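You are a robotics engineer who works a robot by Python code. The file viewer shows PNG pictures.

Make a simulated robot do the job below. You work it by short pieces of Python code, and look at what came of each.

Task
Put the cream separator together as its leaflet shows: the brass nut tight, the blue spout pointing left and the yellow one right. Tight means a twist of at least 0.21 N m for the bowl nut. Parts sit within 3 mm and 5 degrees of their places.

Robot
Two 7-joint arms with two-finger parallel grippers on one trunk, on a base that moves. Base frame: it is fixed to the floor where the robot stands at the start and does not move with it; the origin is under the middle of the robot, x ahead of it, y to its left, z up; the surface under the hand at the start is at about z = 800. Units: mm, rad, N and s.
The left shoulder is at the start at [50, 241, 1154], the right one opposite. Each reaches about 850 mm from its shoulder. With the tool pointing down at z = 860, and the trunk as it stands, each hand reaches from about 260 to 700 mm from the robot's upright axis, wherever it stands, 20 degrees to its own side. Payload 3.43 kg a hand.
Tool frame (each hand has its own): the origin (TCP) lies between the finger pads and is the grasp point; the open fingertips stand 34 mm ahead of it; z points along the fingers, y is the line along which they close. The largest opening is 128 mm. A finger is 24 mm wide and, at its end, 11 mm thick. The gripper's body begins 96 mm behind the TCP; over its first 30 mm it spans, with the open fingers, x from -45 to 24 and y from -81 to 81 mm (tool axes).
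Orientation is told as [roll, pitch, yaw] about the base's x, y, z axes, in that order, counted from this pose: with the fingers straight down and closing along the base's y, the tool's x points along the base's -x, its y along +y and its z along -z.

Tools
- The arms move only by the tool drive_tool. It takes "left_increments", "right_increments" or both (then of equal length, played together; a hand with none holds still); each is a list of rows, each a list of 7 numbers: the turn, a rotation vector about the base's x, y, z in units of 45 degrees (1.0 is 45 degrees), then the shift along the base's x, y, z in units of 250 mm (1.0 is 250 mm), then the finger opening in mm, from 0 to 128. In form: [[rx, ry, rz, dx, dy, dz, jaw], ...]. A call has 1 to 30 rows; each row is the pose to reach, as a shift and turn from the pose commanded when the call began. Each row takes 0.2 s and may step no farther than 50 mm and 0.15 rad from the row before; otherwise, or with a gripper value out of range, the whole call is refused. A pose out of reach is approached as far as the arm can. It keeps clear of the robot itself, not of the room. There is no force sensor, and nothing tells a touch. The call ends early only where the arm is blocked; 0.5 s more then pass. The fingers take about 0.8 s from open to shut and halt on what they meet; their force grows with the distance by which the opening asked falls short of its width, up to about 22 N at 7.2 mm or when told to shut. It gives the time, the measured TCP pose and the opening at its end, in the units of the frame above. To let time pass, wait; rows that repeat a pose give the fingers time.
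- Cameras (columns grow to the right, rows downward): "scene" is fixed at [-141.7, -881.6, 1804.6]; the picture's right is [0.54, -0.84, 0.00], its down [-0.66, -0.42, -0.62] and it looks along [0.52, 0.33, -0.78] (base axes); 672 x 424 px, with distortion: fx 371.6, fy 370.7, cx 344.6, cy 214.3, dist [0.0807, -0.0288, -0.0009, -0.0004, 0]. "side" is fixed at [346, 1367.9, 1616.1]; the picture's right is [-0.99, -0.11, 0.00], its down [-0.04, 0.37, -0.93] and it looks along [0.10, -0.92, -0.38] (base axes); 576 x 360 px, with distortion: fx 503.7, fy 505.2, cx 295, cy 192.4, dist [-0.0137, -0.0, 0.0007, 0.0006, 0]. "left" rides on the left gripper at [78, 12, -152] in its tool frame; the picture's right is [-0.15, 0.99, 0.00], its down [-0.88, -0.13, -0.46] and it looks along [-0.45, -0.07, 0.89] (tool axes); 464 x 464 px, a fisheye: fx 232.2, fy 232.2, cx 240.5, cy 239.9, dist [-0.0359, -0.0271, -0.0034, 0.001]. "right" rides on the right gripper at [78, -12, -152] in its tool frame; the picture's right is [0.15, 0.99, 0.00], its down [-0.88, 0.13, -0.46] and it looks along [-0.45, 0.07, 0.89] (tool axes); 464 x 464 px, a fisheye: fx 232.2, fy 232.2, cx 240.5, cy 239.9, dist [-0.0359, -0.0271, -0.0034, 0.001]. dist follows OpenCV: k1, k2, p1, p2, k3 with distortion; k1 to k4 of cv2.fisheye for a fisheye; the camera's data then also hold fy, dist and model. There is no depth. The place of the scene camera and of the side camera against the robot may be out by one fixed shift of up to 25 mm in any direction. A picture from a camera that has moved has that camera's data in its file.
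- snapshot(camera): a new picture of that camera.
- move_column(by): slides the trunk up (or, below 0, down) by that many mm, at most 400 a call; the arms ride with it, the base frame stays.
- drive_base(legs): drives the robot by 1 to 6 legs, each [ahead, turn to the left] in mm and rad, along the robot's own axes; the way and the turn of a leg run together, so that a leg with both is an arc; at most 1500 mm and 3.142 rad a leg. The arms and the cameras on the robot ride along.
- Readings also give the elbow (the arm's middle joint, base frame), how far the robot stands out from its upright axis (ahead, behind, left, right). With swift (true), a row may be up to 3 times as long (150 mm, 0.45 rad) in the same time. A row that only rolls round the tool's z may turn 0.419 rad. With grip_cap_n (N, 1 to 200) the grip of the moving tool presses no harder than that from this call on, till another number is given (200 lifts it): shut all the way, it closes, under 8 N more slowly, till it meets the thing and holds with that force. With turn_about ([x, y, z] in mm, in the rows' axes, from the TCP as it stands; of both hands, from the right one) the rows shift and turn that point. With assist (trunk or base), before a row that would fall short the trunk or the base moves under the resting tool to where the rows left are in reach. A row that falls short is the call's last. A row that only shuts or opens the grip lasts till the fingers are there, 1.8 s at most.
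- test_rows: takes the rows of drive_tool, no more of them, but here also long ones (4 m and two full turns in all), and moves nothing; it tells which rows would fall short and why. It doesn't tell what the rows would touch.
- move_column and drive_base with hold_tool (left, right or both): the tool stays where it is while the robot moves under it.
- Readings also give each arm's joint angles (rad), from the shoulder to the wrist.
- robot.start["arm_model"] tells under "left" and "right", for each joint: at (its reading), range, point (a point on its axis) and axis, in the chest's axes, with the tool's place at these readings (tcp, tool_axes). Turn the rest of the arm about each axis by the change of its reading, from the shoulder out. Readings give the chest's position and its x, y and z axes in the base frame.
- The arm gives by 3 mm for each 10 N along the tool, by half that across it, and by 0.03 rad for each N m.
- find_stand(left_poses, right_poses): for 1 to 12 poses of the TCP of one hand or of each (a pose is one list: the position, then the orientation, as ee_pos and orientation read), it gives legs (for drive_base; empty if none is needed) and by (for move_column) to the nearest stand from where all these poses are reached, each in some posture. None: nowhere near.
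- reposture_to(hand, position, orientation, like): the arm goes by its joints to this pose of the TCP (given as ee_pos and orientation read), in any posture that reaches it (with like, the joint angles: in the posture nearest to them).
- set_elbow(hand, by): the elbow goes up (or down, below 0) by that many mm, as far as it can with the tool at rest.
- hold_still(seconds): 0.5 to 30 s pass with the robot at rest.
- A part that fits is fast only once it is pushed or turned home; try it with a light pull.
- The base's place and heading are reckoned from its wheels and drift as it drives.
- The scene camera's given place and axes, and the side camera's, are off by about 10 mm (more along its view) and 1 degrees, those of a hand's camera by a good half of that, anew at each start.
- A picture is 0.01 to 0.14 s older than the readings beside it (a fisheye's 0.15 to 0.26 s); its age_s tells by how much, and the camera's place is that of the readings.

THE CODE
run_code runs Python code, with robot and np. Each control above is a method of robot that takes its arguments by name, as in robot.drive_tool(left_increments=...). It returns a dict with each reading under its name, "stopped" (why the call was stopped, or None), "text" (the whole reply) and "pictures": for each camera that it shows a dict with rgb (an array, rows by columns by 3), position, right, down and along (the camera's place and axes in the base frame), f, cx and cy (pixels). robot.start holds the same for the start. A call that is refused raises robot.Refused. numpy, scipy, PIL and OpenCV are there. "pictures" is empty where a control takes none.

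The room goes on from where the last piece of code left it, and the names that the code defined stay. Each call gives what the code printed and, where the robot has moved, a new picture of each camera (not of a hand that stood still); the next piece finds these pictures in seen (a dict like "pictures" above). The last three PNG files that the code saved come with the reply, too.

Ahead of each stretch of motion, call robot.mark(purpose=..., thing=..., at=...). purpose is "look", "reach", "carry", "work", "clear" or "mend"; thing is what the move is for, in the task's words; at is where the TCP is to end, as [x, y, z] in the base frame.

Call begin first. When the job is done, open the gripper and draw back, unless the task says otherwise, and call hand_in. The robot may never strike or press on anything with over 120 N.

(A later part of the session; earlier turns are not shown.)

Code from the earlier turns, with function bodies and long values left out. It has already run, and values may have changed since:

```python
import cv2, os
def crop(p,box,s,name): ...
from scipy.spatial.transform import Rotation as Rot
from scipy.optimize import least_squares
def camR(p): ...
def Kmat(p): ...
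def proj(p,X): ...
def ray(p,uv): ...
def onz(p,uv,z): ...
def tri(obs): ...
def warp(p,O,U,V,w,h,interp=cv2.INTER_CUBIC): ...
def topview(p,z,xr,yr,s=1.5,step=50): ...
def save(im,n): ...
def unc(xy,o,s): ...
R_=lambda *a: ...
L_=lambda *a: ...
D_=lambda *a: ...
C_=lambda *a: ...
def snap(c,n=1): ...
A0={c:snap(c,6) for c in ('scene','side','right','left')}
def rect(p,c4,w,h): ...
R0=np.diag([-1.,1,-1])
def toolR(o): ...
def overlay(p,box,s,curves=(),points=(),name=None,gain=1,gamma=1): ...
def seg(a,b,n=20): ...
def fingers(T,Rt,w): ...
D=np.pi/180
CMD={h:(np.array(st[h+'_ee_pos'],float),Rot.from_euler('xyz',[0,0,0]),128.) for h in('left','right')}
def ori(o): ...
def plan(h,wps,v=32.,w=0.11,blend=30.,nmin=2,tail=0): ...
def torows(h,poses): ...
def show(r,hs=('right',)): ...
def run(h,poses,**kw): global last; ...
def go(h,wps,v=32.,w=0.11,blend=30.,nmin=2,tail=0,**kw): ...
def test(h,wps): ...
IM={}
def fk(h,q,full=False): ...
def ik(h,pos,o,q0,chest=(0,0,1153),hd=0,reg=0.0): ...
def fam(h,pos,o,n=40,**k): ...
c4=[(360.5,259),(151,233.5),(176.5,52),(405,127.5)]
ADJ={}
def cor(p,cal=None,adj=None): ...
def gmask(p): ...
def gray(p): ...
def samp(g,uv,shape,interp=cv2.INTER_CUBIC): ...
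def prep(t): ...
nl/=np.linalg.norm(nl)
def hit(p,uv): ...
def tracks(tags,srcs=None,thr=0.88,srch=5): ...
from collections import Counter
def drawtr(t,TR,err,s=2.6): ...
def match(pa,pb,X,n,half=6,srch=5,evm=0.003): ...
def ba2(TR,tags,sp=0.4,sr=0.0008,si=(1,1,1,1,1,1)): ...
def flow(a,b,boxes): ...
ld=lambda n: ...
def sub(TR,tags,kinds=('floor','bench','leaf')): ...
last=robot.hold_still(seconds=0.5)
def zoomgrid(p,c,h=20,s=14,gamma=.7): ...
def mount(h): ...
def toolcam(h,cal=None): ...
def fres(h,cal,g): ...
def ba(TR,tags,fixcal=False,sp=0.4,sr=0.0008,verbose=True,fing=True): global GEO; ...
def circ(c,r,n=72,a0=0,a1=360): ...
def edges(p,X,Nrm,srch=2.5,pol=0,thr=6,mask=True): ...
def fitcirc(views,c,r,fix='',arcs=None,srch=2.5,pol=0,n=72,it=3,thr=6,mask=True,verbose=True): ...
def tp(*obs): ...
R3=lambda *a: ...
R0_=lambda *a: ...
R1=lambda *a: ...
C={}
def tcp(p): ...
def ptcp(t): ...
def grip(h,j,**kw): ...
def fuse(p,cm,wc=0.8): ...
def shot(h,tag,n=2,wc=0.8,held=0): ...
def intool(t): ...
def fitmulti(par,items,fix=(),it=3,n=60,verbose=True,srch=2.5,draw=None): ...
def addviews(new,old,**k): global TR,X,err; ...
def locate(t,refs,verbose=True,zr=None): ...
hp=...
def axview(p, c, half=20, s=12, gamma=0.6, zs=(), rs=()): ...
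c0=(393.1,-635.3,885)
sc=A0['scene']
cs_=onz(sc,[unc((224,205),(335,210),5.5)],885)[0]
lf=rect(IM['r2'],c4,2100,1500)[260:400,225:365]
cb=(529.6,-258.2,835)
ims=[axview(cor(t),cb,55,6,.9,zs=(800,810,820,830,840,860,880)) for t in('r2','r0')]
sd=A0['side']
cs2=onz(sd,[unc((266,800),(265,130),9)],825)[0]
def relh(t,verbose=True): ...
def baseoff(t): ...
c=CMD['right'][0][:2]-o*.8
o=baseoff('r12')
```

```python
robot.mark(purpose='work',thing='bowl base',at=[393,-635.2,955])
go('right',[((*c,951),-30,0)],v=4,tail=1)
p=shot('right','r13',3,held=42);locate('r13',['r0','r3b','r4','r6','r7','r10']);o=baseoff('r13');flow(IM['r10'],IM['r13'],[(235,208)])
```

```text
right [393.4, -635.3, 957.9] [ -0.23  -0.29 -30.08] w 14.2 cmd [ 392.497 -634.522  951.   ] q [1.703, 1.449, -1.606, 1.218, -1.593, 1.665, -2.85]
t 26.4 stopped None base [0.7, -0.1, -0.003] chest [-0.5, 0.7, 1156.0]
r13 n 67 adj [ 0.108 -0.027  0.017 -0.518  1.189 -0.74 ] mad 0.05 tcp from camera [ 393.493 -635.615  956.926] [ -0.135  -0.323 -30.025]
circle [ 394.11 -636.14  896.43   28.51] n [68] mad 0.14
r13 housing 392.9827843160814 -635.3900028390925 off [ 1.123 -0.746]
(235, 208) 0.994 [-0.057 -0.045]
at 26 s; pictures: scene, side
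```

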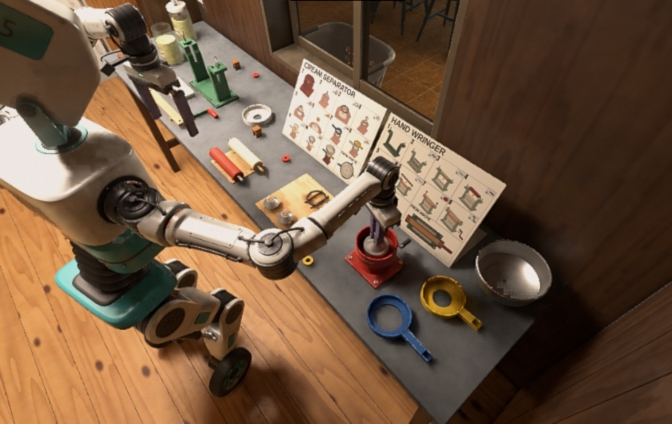

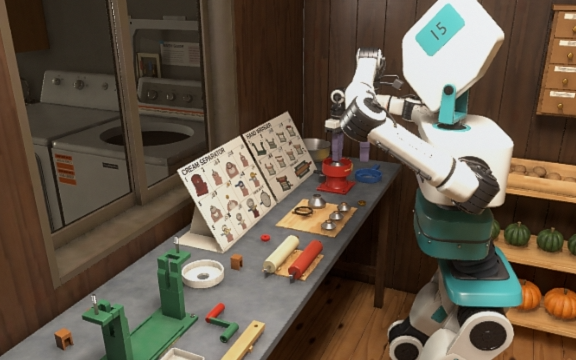

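```python
def bear(t,c): 
    d=cor(t)['position'][:2]-np.array(c[:2]);return np.arctan2(d[1],d[0])/D
rc=(504.3,-340.8);items=[]
for t in('r0','r1','r3b','r4','r6','r7','r10'):
    b=bear(t,rc)
    items+=[(t,'zb','ro',(b-60,b+60),1),(t,'zt','ro',(b+120,b+240),1),(t,'zt','ri',(b-60,b+60),-1),(t,'zb','ri',(b+120,b+240),-1)]
rp=fitmulti(dict(x=rc[0],y=rc[1],zt=816,zb=812,ro=35.3,ri=29.3),items,srch=1.5)
cs=[circ((rp['x'],rp['y'],rp[z]),rp[r],40) for z in('zt','zb') for r in('ri','ro')]
ims=[axview(cor(t),(*rc,814),55,5.5,.9,zs=(800,810,820,830),rs=cs) for t in('r4','r6','r10','r2')]
save(np.vstack([np.hstack(ims[:2]),np.hstack(ims[2:])]),'a.png')
hc=(459.7,-421.3)
ims=[axview(cor(t),(*hc,825),50,6,.9,zs=(800,810,820,830,840,850)) for t in('r4','r6','r10')]
cs2=onz(sd,[unc((467,590),(265,130),9)],850)[0];ims.append(axview(sd,(cs2[0],cs2[1],825),50,6,.9,zs=(800,810,820,830,840,850)))
save(np.vstack([np.hstack(ims[:2]),np.hstack(ims[2:])]),'b.png')
dc=(354,-383.9)
ims=[axview(cor(t),(*dc,820),40,7.5,.9,zs=(800,810,820,830,840)) for t in('r4','r6','r10')]
cs2=onz(sd,[unc((575,820),(265,130),9)],833)[0];ims.append(axview(sd,(cs2[0],cs2[1],820),40,7.5,.9,zs=(800,810,820,830,840)))
save(np.vstack([np.hstack(ims[:2]),np.hstack(ims[2:])]),'c.png')
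```

```text
{'x': 504.26, 'y': -340.21, 'zt': 818.22, 'zb': 814.98, 'ro': 35.27, 'ri': 28.86} [(40, -0.32), (33, 0.15), (26, -0.02), (40, 0.22), (40, 0.03), (39, 0.21), (31, -0.21), (38, 0.04), (36, 0.11), (3, 0.47), (24, 0.1), (1, -0.35), (29, -0.14), (30, 0.1), (23, -0.07), (33, -0.1), (37, -0.03), (37, 0.0), (14, 0.09), (38, 0.1), (36, -0.06), (39, -0.17), (19, 0.22), (37, -0.07), (37, 0.03), (39, -0.04), (17, 0.26), (36, -0.09)] mad 0.17
at 26 s; pictures: a.png, b.png, c.png
```

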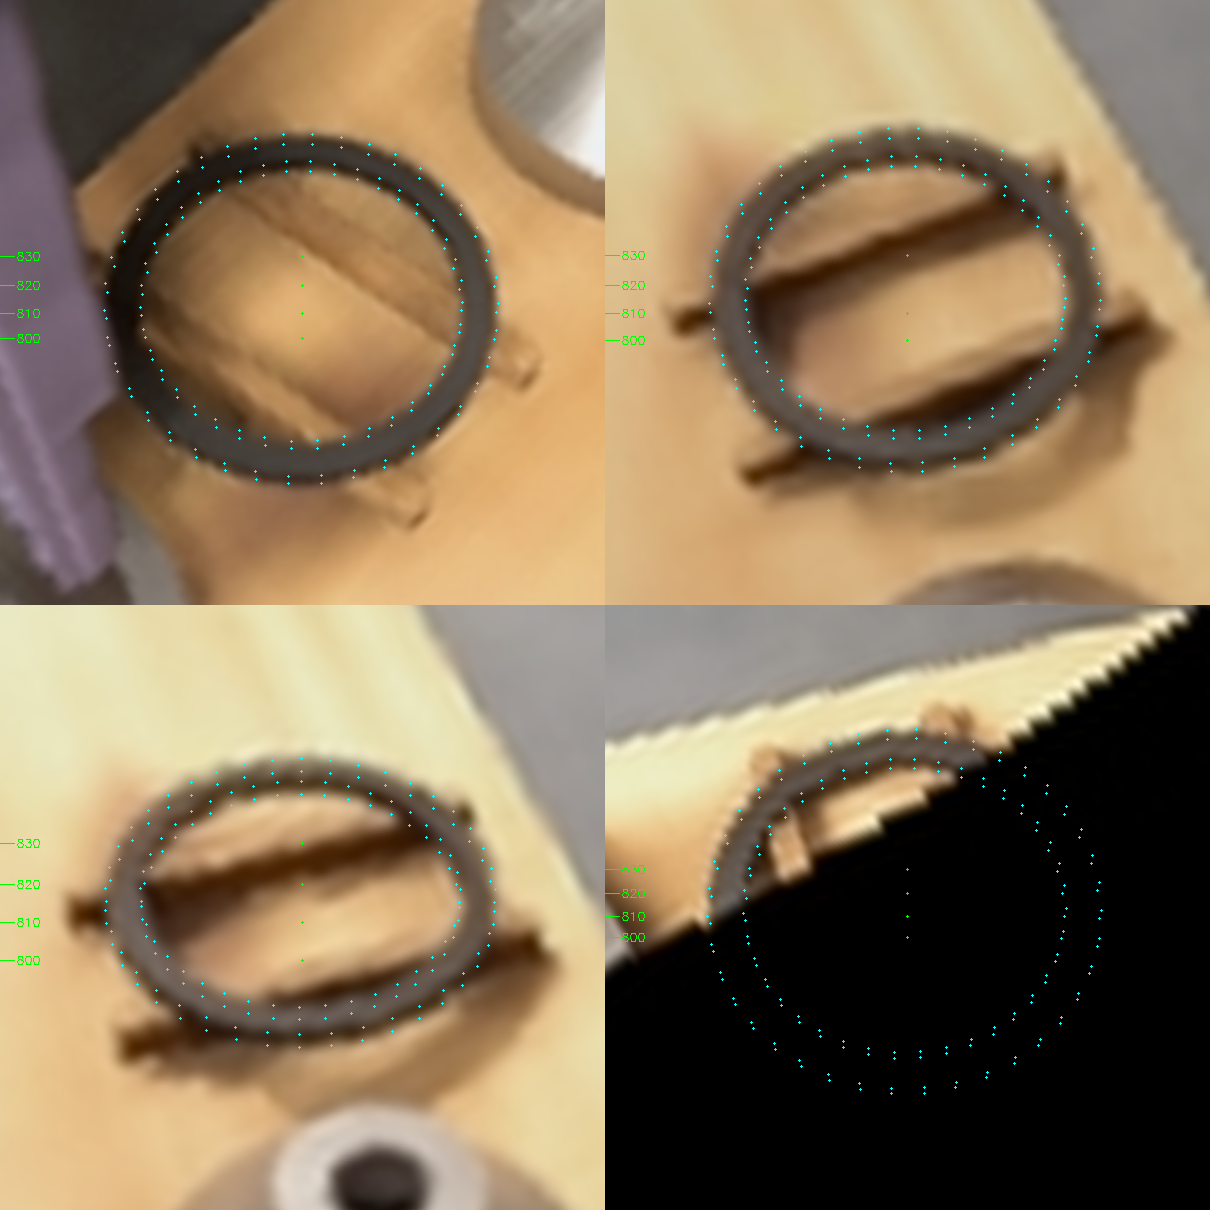

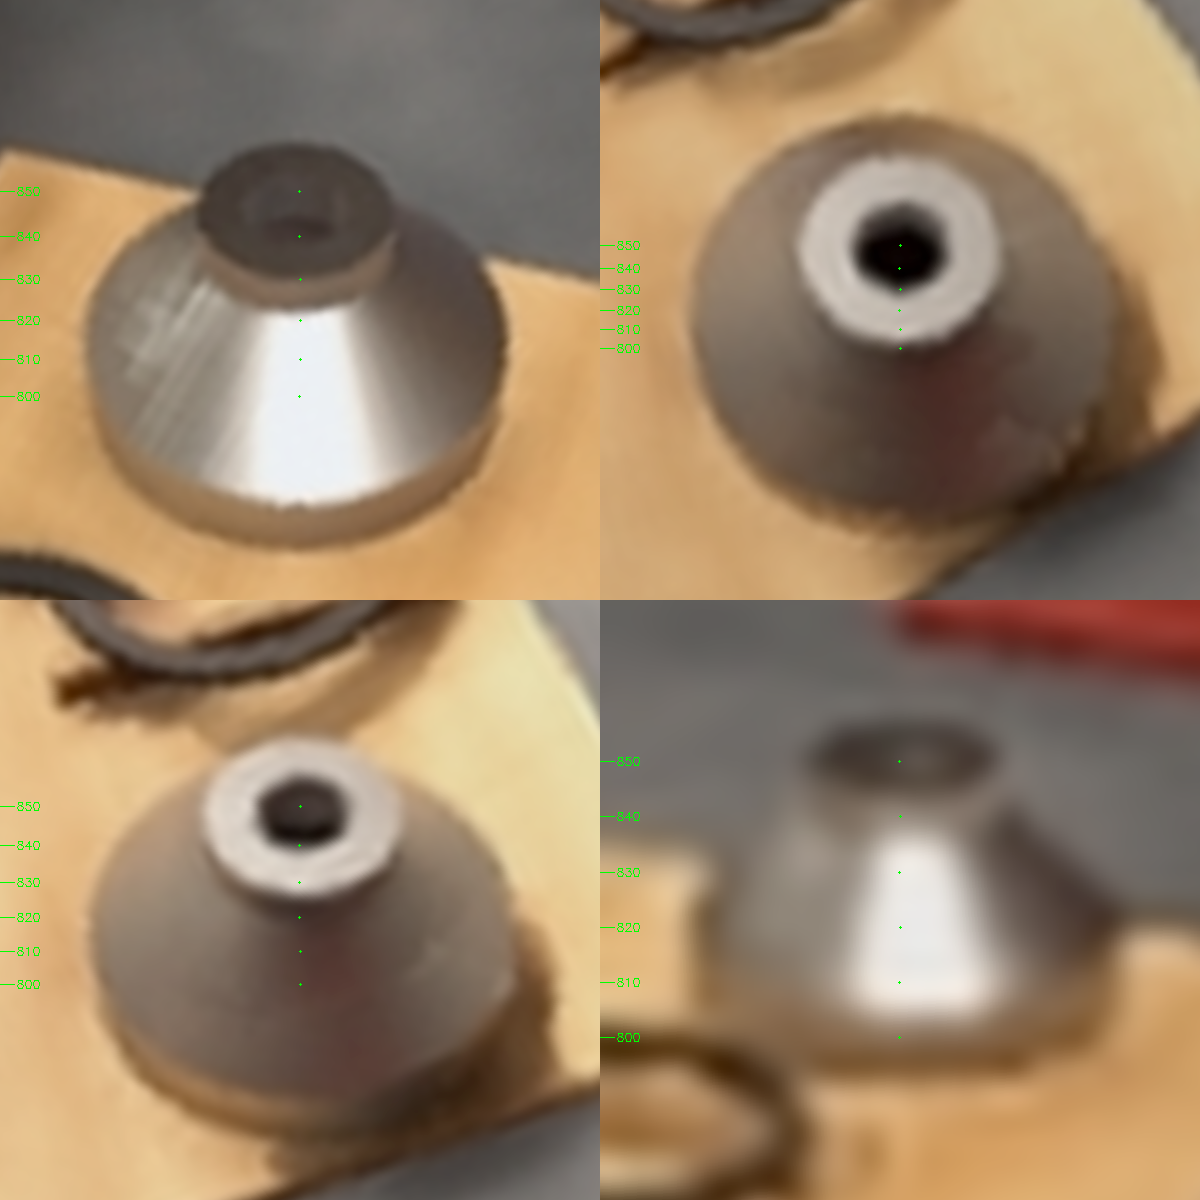

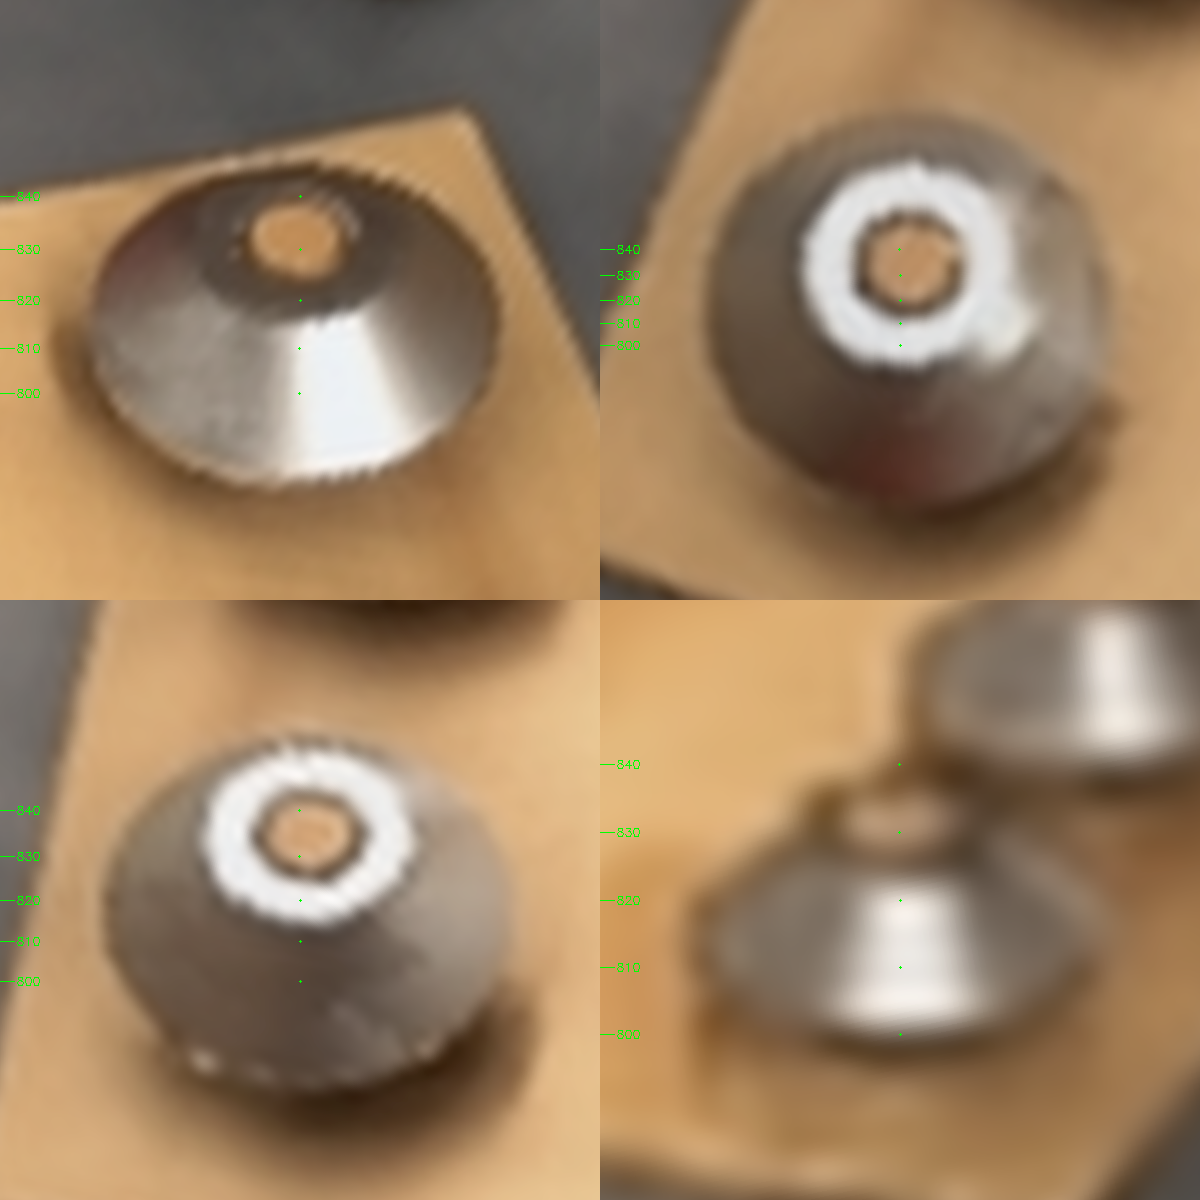

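```python
robot.mark(purpose='clear',thing='bowl base',at=[393,-635,1005])
p0,r0,_=CMD['right']
up=np.array([p0[0],p0[1],956.5])
run('right',[(up,r0,0),(up,r0,34)])
p=shot('right','r14',2)
robot.mark(purpose='reach',thing='rubber ring',at=[504.3,-340.2,846.5])
go('right',[((392.5,-634.5,1015),-31,40),((490,-385,975),-35,82),((504,-340.3,925),-35,82),((504,-340.3,875),-35,82)],blend=22,tail=1)
p=shot('right','r15',3);locate('r15',['r0','r1','r3b','r4','r6','r10'])
cs=[circ((rp['x'],rp['y'],rp[z]),rp[r],40) for z in('zt','zb') for r in('ri','ro')]
overlay(cor('r15'),(150,130,330,280),6,cs,name='a.png')
```

```text
right [392.6, -634.9, 957.5] [  0.17   0.23 -30.02] w 34.1 cmd [ 392.497 -634.522  956.5  ] q [1.705, 1.447, -1.602, 1.215, -1.588, 1.674, -2.852]
t 27.3 stopped None base [0.7, -0.1, -0.003] chest [-0.3, 0.3, 1155.5]
right [505.9, -340.6, 873.9] [ -0.23   0.   -34.95] w 81.6 cmd [ 504.  -340.3  875. ] q [1.614, 0.96, -1.759, 1.536, -1.543, 1.422, -1.958]
t 30.9 stopped None base [0.7, -0.1, -0.003] chest [0.6, 0.6, 1148.5]
r15 n 21 adj [ 0.059 -0.021 -0.076 -0.789  0.119 -2.234] mad 0.22 tcp from camera [ 503.454 -340.691  876.28 ] [ -0.111  -0.102 -35.093]
at 31 s; pictures: scene, right, side, a.png
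```

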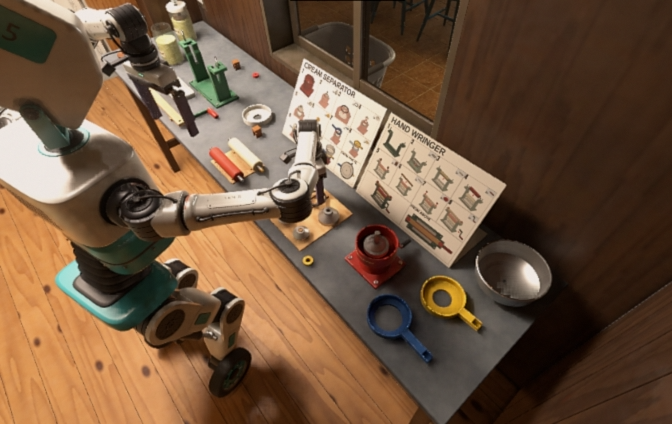

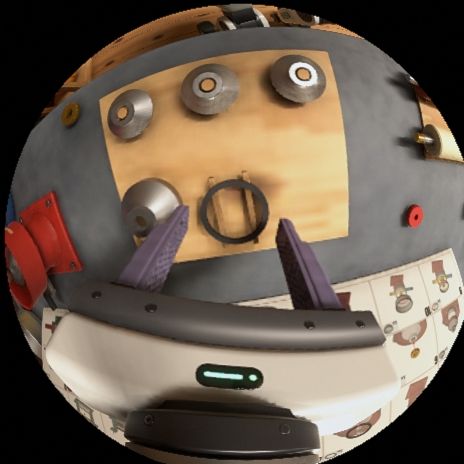

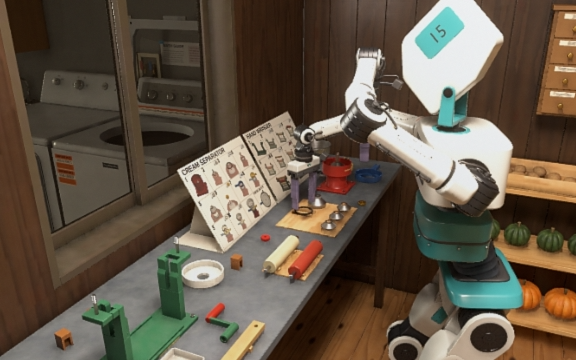

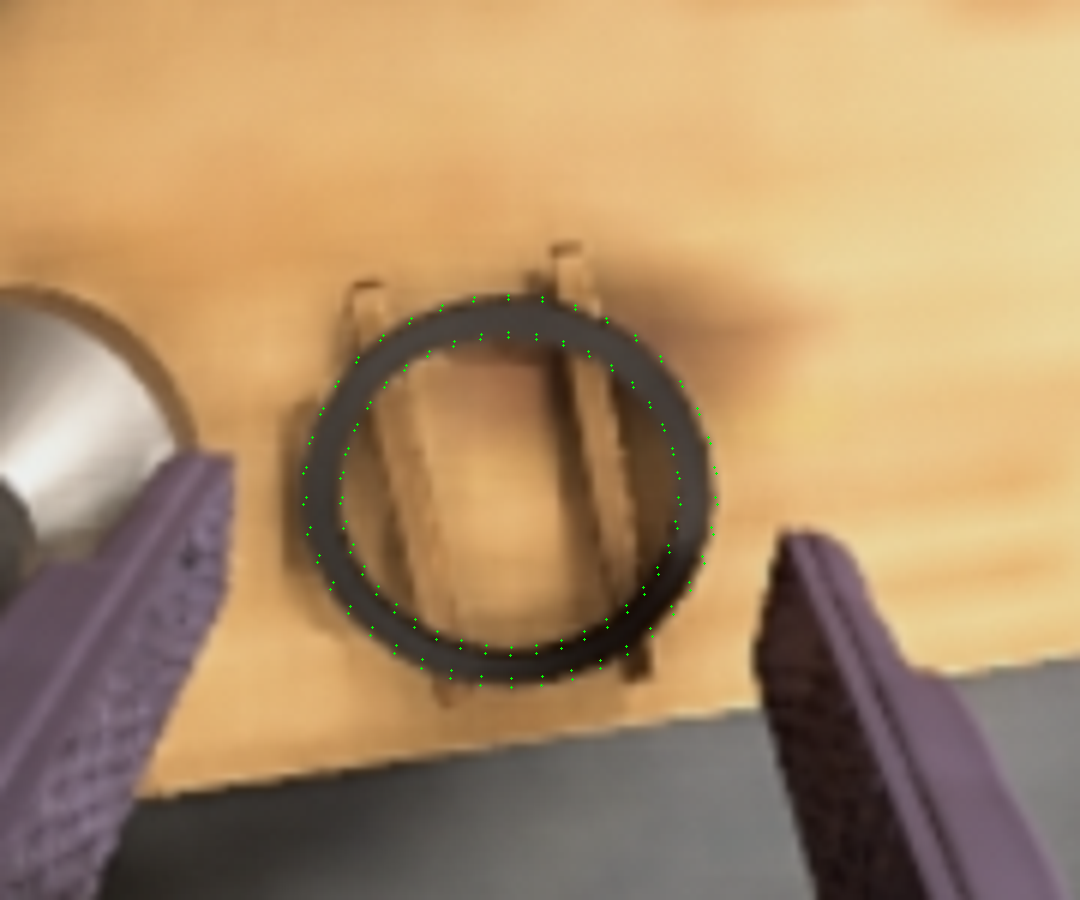

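```python
import time
t0=time.time()
tg=['r0','r1','r2','r3b','r4','r6','r7','r10','r14','r15']
cv2.circle(IM['r14']['_m'],(235,210),42,0,-1)
TR=tracks(tg,srch=4,thr=0.92)
X,err=ba(TR,tg,sp=.55,sr=.0012,verbose=False)
TR=[(tr[0],X[i],tr[2]) for i,tr in enumerate(TR) if err[i]<.7]
X,err=ba(TR,tg,sp=.55,sr=.0012);print(time.time()-t0)
for t in tg: print(t,end=' ');ptcp(t)
def buildmap():
    global MAP
    MAP=[];Pc={t:cor(t) for t in tg}
    for i,(k,X0,ob) in enumerate(TR):
        if err[i]>.45: continue
        ds=np.array([X[i]-Pc[t]['position'] for t in ob]);ds/=np.linalg.norm(ds,axis=1)[:,None]
        if k!='floor' and np.arccos(np.clip((ds@ds.T).min(),-1,1))<.2: continue
        if k=='bench' and X[i][2]>812 and len(ob)<4: continue
        if any(np.linalg.norm(X[i]-m[1])<3 for m in MAP): continue
        MAP.append((k,X[i].copy(),{t:ob[t]-proj(Pc[t],X[i])[0] for t in ob}))
    print('map',Counter(m[0] for m in MAP))
buildmap()
def locate(t,verbose=True,sp=.7,sr=.0015,srch=4):
    ADJ.pop(t,None);p=prep(t);Pc={r:prep(r) for r in tg};Xs=[];UV=[]
    for k,Xq,ob in MAP:
        uv=proj(p,Xq)[0]
        if not(5<uv[0]<458 and 5<uv[1]<458) or p['_m'][int(uv[1]),int(uv[0])]==0: continue
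        d=Xq-p['position'];cand=sorted([r for r in ob if r!=t],key=lambda r:np.linalg.norm(Pc[r]['position']-p['position']))
        for r in cand[:2]:
            m=match(Pc[r],p,Xq,nl if k=='leaf' else (0,0,1),srch=srch)
            if m and m[1]>.9: Xs.append(Xq);UV.append(m[0]);break
    Xs=np.array(Xs);UV=np.array(UV)
    def res(a):
        r=((proj(cor(IM[t],None,a),Xs)-UV)/.3).ravel();return np.r_[np.sign(r)*np.sqrt(2*np.log1p(r*r/2)),a/([sr]*3+[sp]*3)]
    s=least_squares(res,np.zeros(6),x_scale=[.002]*3+[1]*3);ADJ[t]=s.x
    if verbose: print(t,'n',len(Xs),'adj',s.x*([1/D]*3+[1]*3),'mad',round(float(np.median(np.abs(s.fun[:-6]))*.3),2),end=' ');ptcp(t)
locate('r13');locate('r9')
items=[]
for t in('r0','r1','r3b','r4','r6','r7','r10','r15','r15'):
    b=bear(t,rc)
    items+=[(t,'zb','ro',(b-60,b+60),1),(t,'zt','ro',(b+120,b+240),1),(t,'zt','ri',(b-60,b+60),-1),(t,'zb','ri',(b+120,b+240),-1)]
rp=fitmulti(rp,items,srch=1.5,verbose=False);print(rp)
```

```text
right rot deg [ 0.01   0.241 -0.24 ] t [  7.696  -0.034 -11.243] sd [0.073 0.045 0.052 0.218 0.361 0.581]
 geo [11.404  0.635 31.696] fres [-0.   0.3  0.  -0.6  0.3 -0.   0.1  0.4 -0.  -0.4  0.2 -0.2  0.1 -0.1 -0.6 -0.3]
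r0 150 [-0.077 -0.048 -0.02   0.183  1.168 -0.279]
r1 216 [-0.571 -0.889 -0.221 -2.585  0.428  1.752]
r2 382 [-0.1    0.112  0.026  0.46   0.23  -1.313]
r3b 257 [ 0.023 -0.117  0.056 -0.048  0.035  0.837]
r4 140 [ 0.02  -0.028  0.029  0.804  0.038  1.099]
r6 465 [-0.022  0.014 -0.02  -0.731  0.06   0.309]
r7 387 [ 0.099  0.06  -0.015 -0.598  0.085  0.963]
r10 464 [ 0.059 -0.023 -0.002 -0.095  0.196  0.273]
r14 429 [0.025 0.063 0.043 0.065 0.073 0.775]
r15 191 [ 0.085 -0.018 -0.062 -0.021  0.016 -2.692]
median err 0.10718784717166036 n>1px 0 852
85.64411759376526
r0 tcp from camera [ 307.576 -403.886 1089.26 ] [ 0.039  0.062 -0.058]
r1 tcp from camera [ 399.091 -343.981 1037.275] [  0.761   0.593 -24.75 ]
r2 tcp from camera [ 588.509 -299.951 1063.237] [  0.312 -61.896  -8.376]
r3b tcp from camera [ 515.544 -271.872  963.343] [  0.141   0.001 -29.86 ]
r4 tcp from camera [ 530.661 -257.507  878.578] [ -0.066   0.126 -29.895]
r6 tcp from camera [ 420.386 -561.824 1014.571] [ -0.075   0.207 -48.004]
r7 tcp from camera [ 394.16  -636.682  974.916] [ -0.093  -0.092 -49.942]
r10 tcp from camera [ 392.525 -634.88   970.937] [  0.003   0.075 -30.036]
r14 tcp from camera [ 392.95  -635.031  956.57 ] [  0.001   0.126 -30.034]
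r15 tcp from camera [ 503.593 -339.91   876.677] [ -0.116  -0.13  -35.082]
map Counter({'leaf': 200, 'bench': 79, 'floor': 45})
r13 n 199 adj [ 0.03  -0.061 -0.01  -0.66   1.11  -0.464] mad 0.06 tcp from camera [ 393.328 -635.587  956.526] [ -0.104  -0.24  -30.034]
r9 n 177 adj [ 0.025  0.051  0.013 -0.148 -0.579  0.617] mad 0.05 tcp from camera [ 393.387 -635.745  971.168] [ -0.07   -0.043 -49.892]
{'x': np.float64(504.5874458276181), 'y': np.float64(-340.2173527663684), 'zt': np.float64(817.6006940475993), 'zb': np.float64(814.4259277902225), 'ro': np.float64(35.31667420148864), 'ri': np.float64(28.935828112528622)}
at 31 s; pictures: none, as the robot has not moved
```

```python
def settle(h='right'):
    global last
    last=robot.hold_still(seconds=0.5);show(last,(h,))
go('right',[((504.2,-340.2,845.5),-35,78)],v=15)
grip('right',0,grip_cap_n=12)
p=shot('right','r16',2,held=45);locate('r16')
def ringfit(v,c,yaw,fix=('ri','ro'),zb=None):
    b=yaw+180-8
    it=[(v,'zt','ri',(b-60,b+60),0),(v,'zb','ro',(b-60,b+60),0),(v,'zt','ro',(b+140,b+220),0),(v,'zb','ri',(b+140,b+220),0)]
    return fitmulti(dict(x=c[0],y=c[1],zt=c[2]+3.2,zb=c[2],ro=35.3,ri=28.9),it,fix=fix)
ringfit(intool('r16'),(0,0,-31),0)
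crop(p,(160,150,320,290),6,'a.png')
```

```text
right [503.7, -340.3, 844.8] [ -0.23  -0.11 -34.95] w 78.7 cmd [ 504.2 -340.2  845.5] q [1.56, 0.951, -1.77, 1.525, -1.571, 1.361, -1.957]
t 32.1 stopped None base [0.7, -0.1, -0.003] chest [0.5, 0.6, 1148.5]
right [503.8, -340.4, 844.6] [ -0.23  -0.11 -34.95] w 69.8 cmd [ 504.2 -340.2  845.5] q [1.559, 0.951, -1.772, 1.524, -1.571, 1.361, -1.957]
t 33.3 stopped None base [0.7, -0.1, -0.003] chest [0.5, 0.6, 1148.5]
r16 n 44 adj [ 0.    -0.021 -0.023 -0.016 -0.418  0.955] mad 0.06 tcp from camera [ 504.082 -340.189  843.965] [ -0.121  -0.107 -35.054]
{'x': 0.3, 'y': -0.03, 'zt': -24.59, 'zb': -27.96, 'ro': 35.3, 'ri': 28.9} [(30, -0.02), (40, 0.01), (24, 0.0), (26, -0.03)] mad 0.16
at 33 s; pictures: scene, right, side, a.png
```

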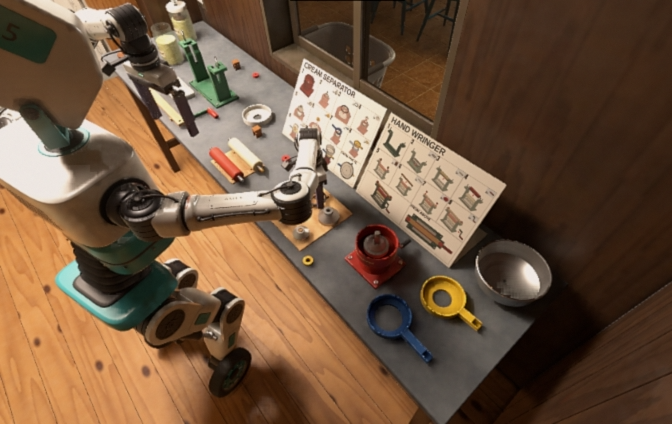

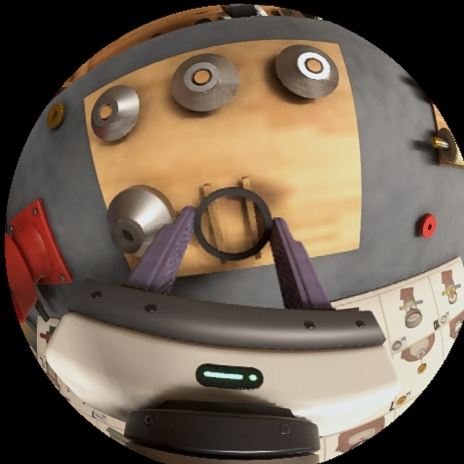

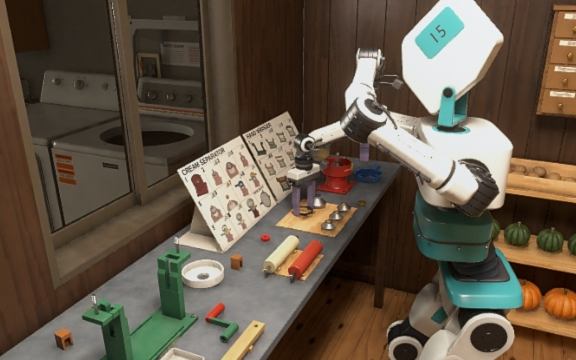

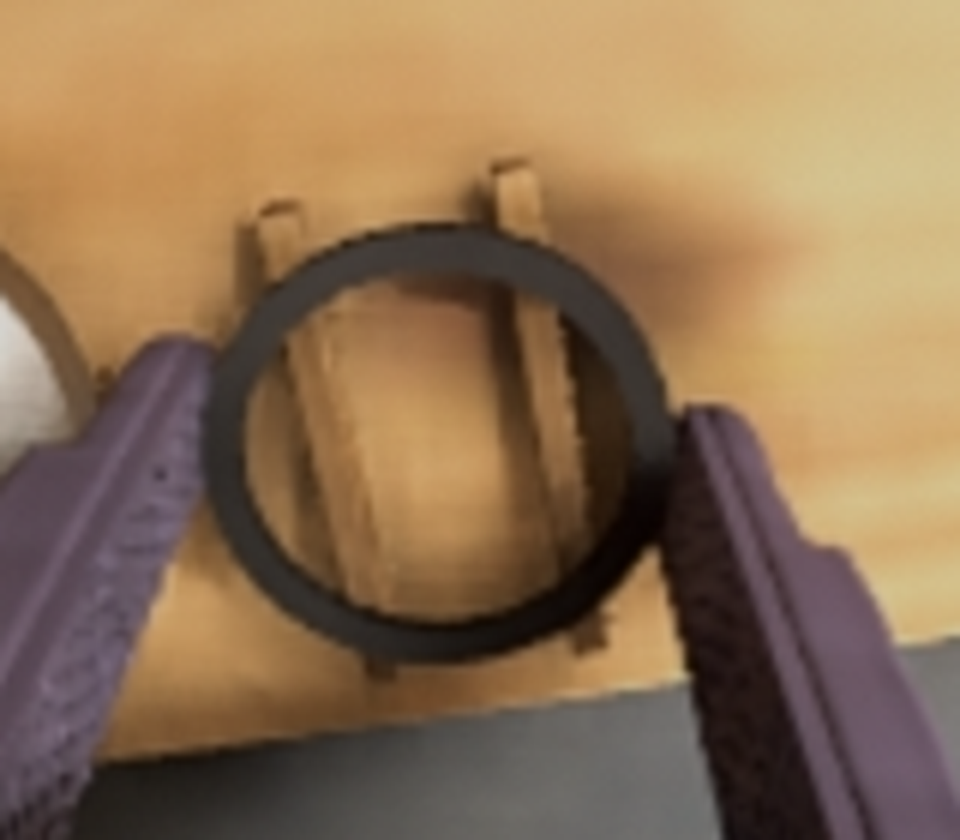

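```python
robot.mark(purpose='carry',thing='rubber ring',at=[393,-635.4,933])
go('right',[((503,-343,915),-35,0),((430,-540,1015),-38,0),((392.6,-634.7,1015),-40,0),((392.6,-634.7,948),-40,0)],blend=22)
settle()
p=shot('right','r17',3,held=48);locate('r17')
T,Rt=tcp('r17');h=relh('r17')
rr=ringfit(intool('r17'),(0,0,-28),0)
bb=fitcirc(['r17'],(393.2,-635.5,897.5),28.5,fix='r',arcs=[(60,220)],mask=False,srch=1.5)
overlay(cor('r17'),(160,140,320,300),7,[circ((393.2,-635.5,897.5),36.4),circ((393.2,-635.5,897.5),28.5),circ((393.2,-635.5,954),7,20)],name='a.png',gamma=.7)
```

```text
right [392.2, -635.6, 947.5] [  0.06  -0.11 -39.99] w 69.7 cmd [ 392.6 -634.7  948. ] q [1.74, 1.456, -1.655, 1.227, -1.581, 1.656, -2.674]
t 37.1 stopped None base [0.7, -0.1, -0.003] chest [-0.9, -0.7, 1151.1]
right [392.1, -635.6, 947.8] [  0.06  -0.11 -39.99] w 69.7 cmd [ 392.6 -634.7  948. ] q [1.742, 1.456, -1.653, 1.227, -1.581, 1.656, -2.674]
t 37.6 stopped None base [0.7, -0.1, -0.003] chest [-0.9, -0.7, 1151.1]
r17 n 139 adj [ 0.014 -0.023  0.004  0.006 -0.256 -0.149] mad 0.05 tcp from camera [ 392.051 -634.732  948.008] [  0.036  -0.115 -40.003]
{'x': 393.49, 'y': -635.03, 'zr': 914.34, 'ri': 56.63, 'ro': 61.03, 'zc': 884.05, 'rc': 11.11} [(40, -0.01), (5, -0.84), (0, None)] mad 0.29
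{'x': 0.05, 'y': 0.17, 'zt': -24.06, 'zb': -27.65, 'ro': 35.3, 'ri': 28.9} [(37, -0.1), (38, 0.05), (26, -0.11), (15, 0.07)] mad 0.23
circle [ 393.13 -634.29  889.99   28.5 ] n [42] mad 0.35
at 38 s; pictures: scene, right, side, a.png
```

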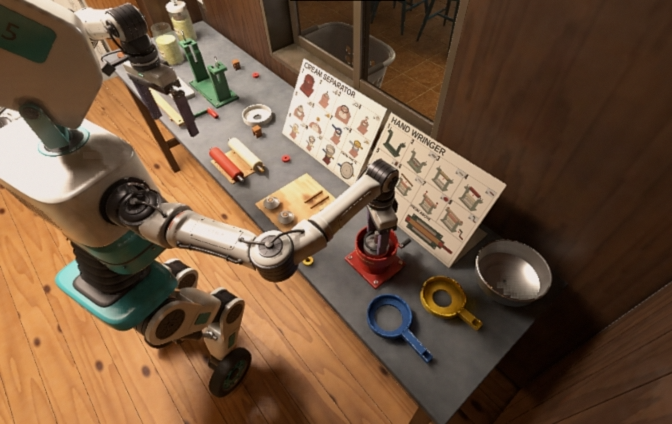

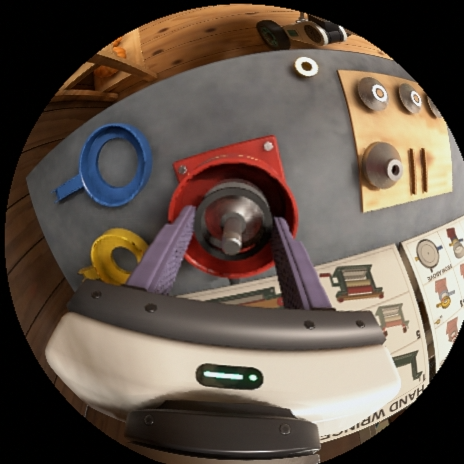

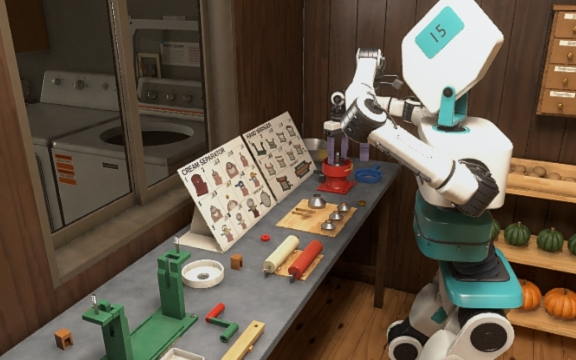

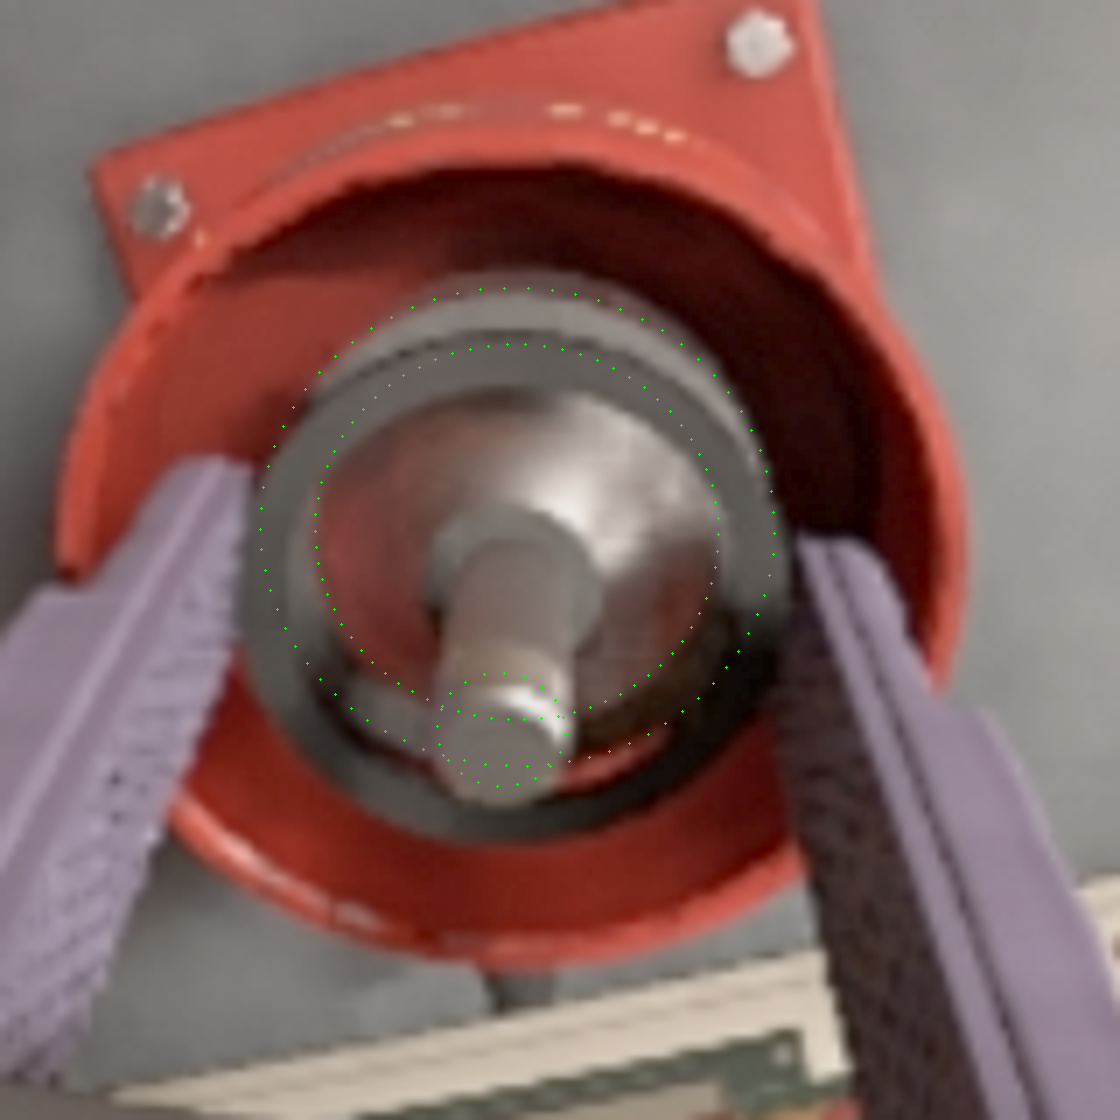

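```python
go('right',[((393.5,-635.3,933.5),-40,0)],v=7)
robot.mark(purpose='clear',thing='rubber ring',at=[393.5,-635.3,1015])
grip('right',77)
go('right',[((393.5,-635.3,1005),-40,72)],v=30)
p=shot('right','r18',3);locate('r18')
rr=ringfit('r18',(393.3,-635.5,897.5),-40)
overlay(cor('r18'),(180,130,300,250),9,[circ((rr['x'],rr['y'],rr['zt']),r,40) for r in(28.9,35.3)],name='a.png',gamma=.7)
for k in 'ABC':
    vs=['r1','r3b','r4','r6','r10','r15','r16'] if k!='C' else ['r1','r3b','r4','r6','r15','r16']
    C[k]=fitcirc(vs,C[k][:3],27.7,pol=1,srch=1.5);C[k+'top']=fitcirc(vs,C[k+'top'][:3],13.2,srch=1.5)
```

```text
right [393.5, -635.5, 933.9] [  0.06  -0.11 -39.99] w 69.7 cmd [ 393.5 -635.3  933.5] q [1.709, 1.452, -1.665, 1.218, -1.571, 1.614, -2.679]
t 38.8 stopped None base [0.7, -0.1, -0.003] chest [-0.9, -0.7, 1151.1]
right [393.6, -635.5, 933.9] [  0.06  -0.11 -39.99] w 77.3 cmd [ 393.5 -635.3  933.5] q [1.709, 1.452, -1.665, 1.218, -1.571, 1.614, -2.677]
t 39.6 stopped None base [0.7, -0.1, -0.003] chest [-0.9, -0.7, 1151.1]
right [392.9, -636.2, 1003.9] [  0.06  -0.34 -39.99] w 72.5 cmd [ 393.5 -635.3 1005. ] q [1.82, 1.421, -1.56, 1.182, -1.635, 1.817, -2.69]
t 41.7 stopped None base [0.7, -0.1, -0.003] chest [-0.9, -0.7, 1151.1]
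r18 n 191 adj [ 0.058 -0.082 -0.057 -0.89  -0.207 -0.002] mad 0.04 tcp from camera [ 392.484 -635.717 1004.377] [  0.134  -0.276 -40.057]
{'x': 392.86, 'y': -636.04, 'zt': 905.69, 'zb': 896.22, 'ro': 35.3, 'ri': 28.9} [(31, 0.17), (28, -0.84), (25, 0.08), (17, -0.14)] mad 0.3
circle [ 355.17 -383.49  818.82   27.55] n [55, 47, 49, 55, 55, 47, 45] mad 0.12
circle [ 355.33 -383.24  833.41   13.54] n [69, 59, 57, 66, 72, 66, 43] mad 0.19
circle [ 380.11 -301.95  818.09   27.76] n [45, 41, 47, 47, 49, 37, 34] mad 0.15
circle [ 380.12 -301.78  833.66   13.17] n [67, 70, 58, 69, 57, 71, 69] mad 0.16
circle [ 404.97 -220.2   818.48   27.51] n [57, 50, 50, 49, 47, 48] mad 0.13
circle [ 404.95 -220.16  833.69   13.14] n [71, 66, 71, 53, 70, 70] mad 0.15
at 42 s; pictures: scene, right, side, a.png
```

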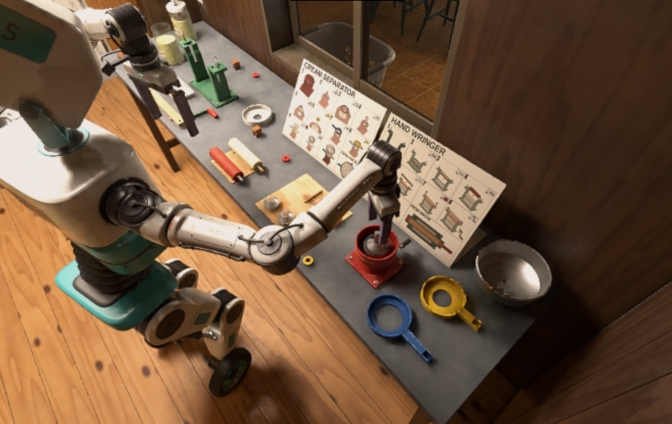

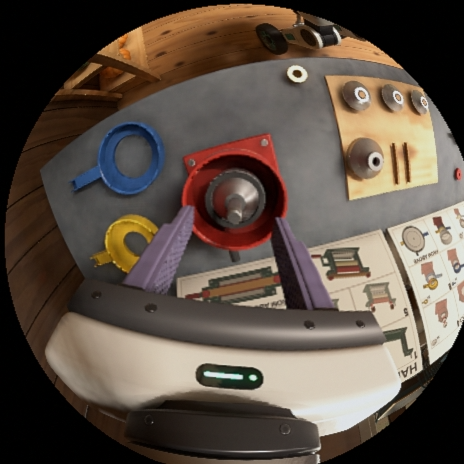

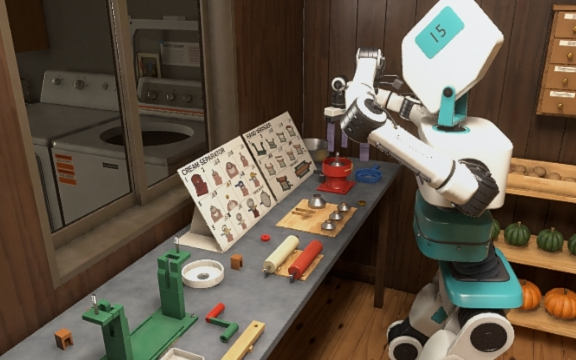

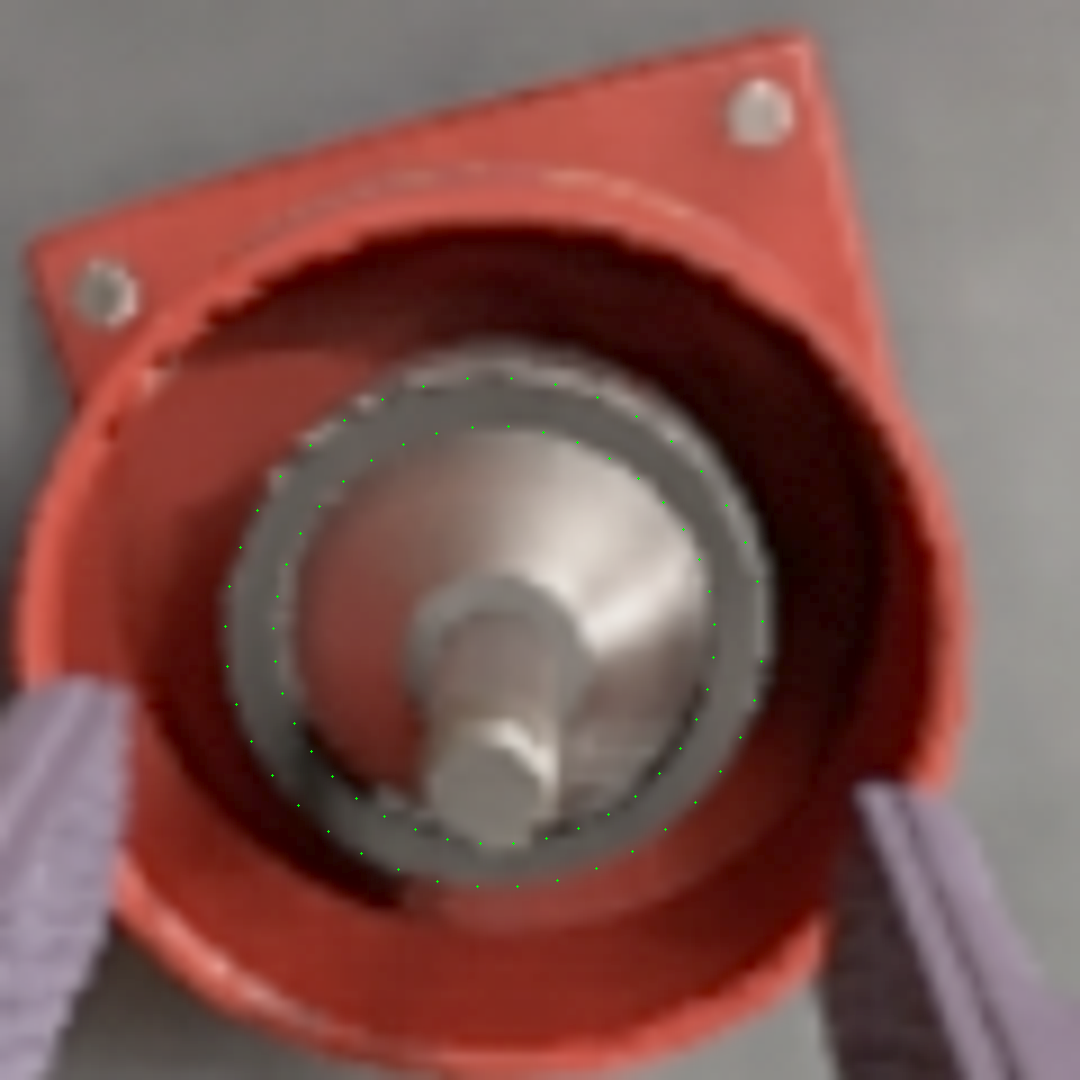

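```python
robot.mark(purpose='reach',thing='first disc',at=[355.2,-383.4,847])
go('right',[((385,-585,1005),-39,70),((355.2,-400,935),-35,68),((355.2,-383.4,895),-35,68),((355.2,-383.4,847.5),-35,68)],blend=18)
p=shot('right','r19',2);locate('r19')
fitcirc(['r19'],C['A'][:3],27.6,fix='zr',srch=1.5)
a=overlay(cor('r19'),(170,150,300,280),6,[circ(C['A'][:3],27.6,40),circ(C['Atop'][:3],13.2,20)],gamma=.8)
save(a,'a.png')
ims=[axview(cor(t),(393.3,-635.5,945),28,9,.8,zs=(930,940,950,960),rs=[circ((393.3,-635.5,958),7,20)]) for t in('r14','r17','r18')];save(np.hstack(ims),'b.png')
```

```text
right [356.7, -384.0, 846.0] [  0.11   0.11 -35.07] w 67.5 cmd [ 355.2 -383.4  847.5] q [1.609, 1.438, -1.841, 2.08, -1.679, 1.365, -1.876]
t 44.9 stopped None base [0.7, -0.1, -0.003] chest [-0.8, -0.5, 1149.3]
r19 n 64 adj [-0.06   0.003 -0.059 -0.53   0.012 -0.188] mad 0.08 tcp from camera [ 354.974 -383.298  846.253] [  0.07    0.167 -35.15 ]
circle [ 354.9  -384.01  818.82   27.6 ] n [46] mad 0.2
at 45 s; pictures: scene, right, side, a.png, b.png
```

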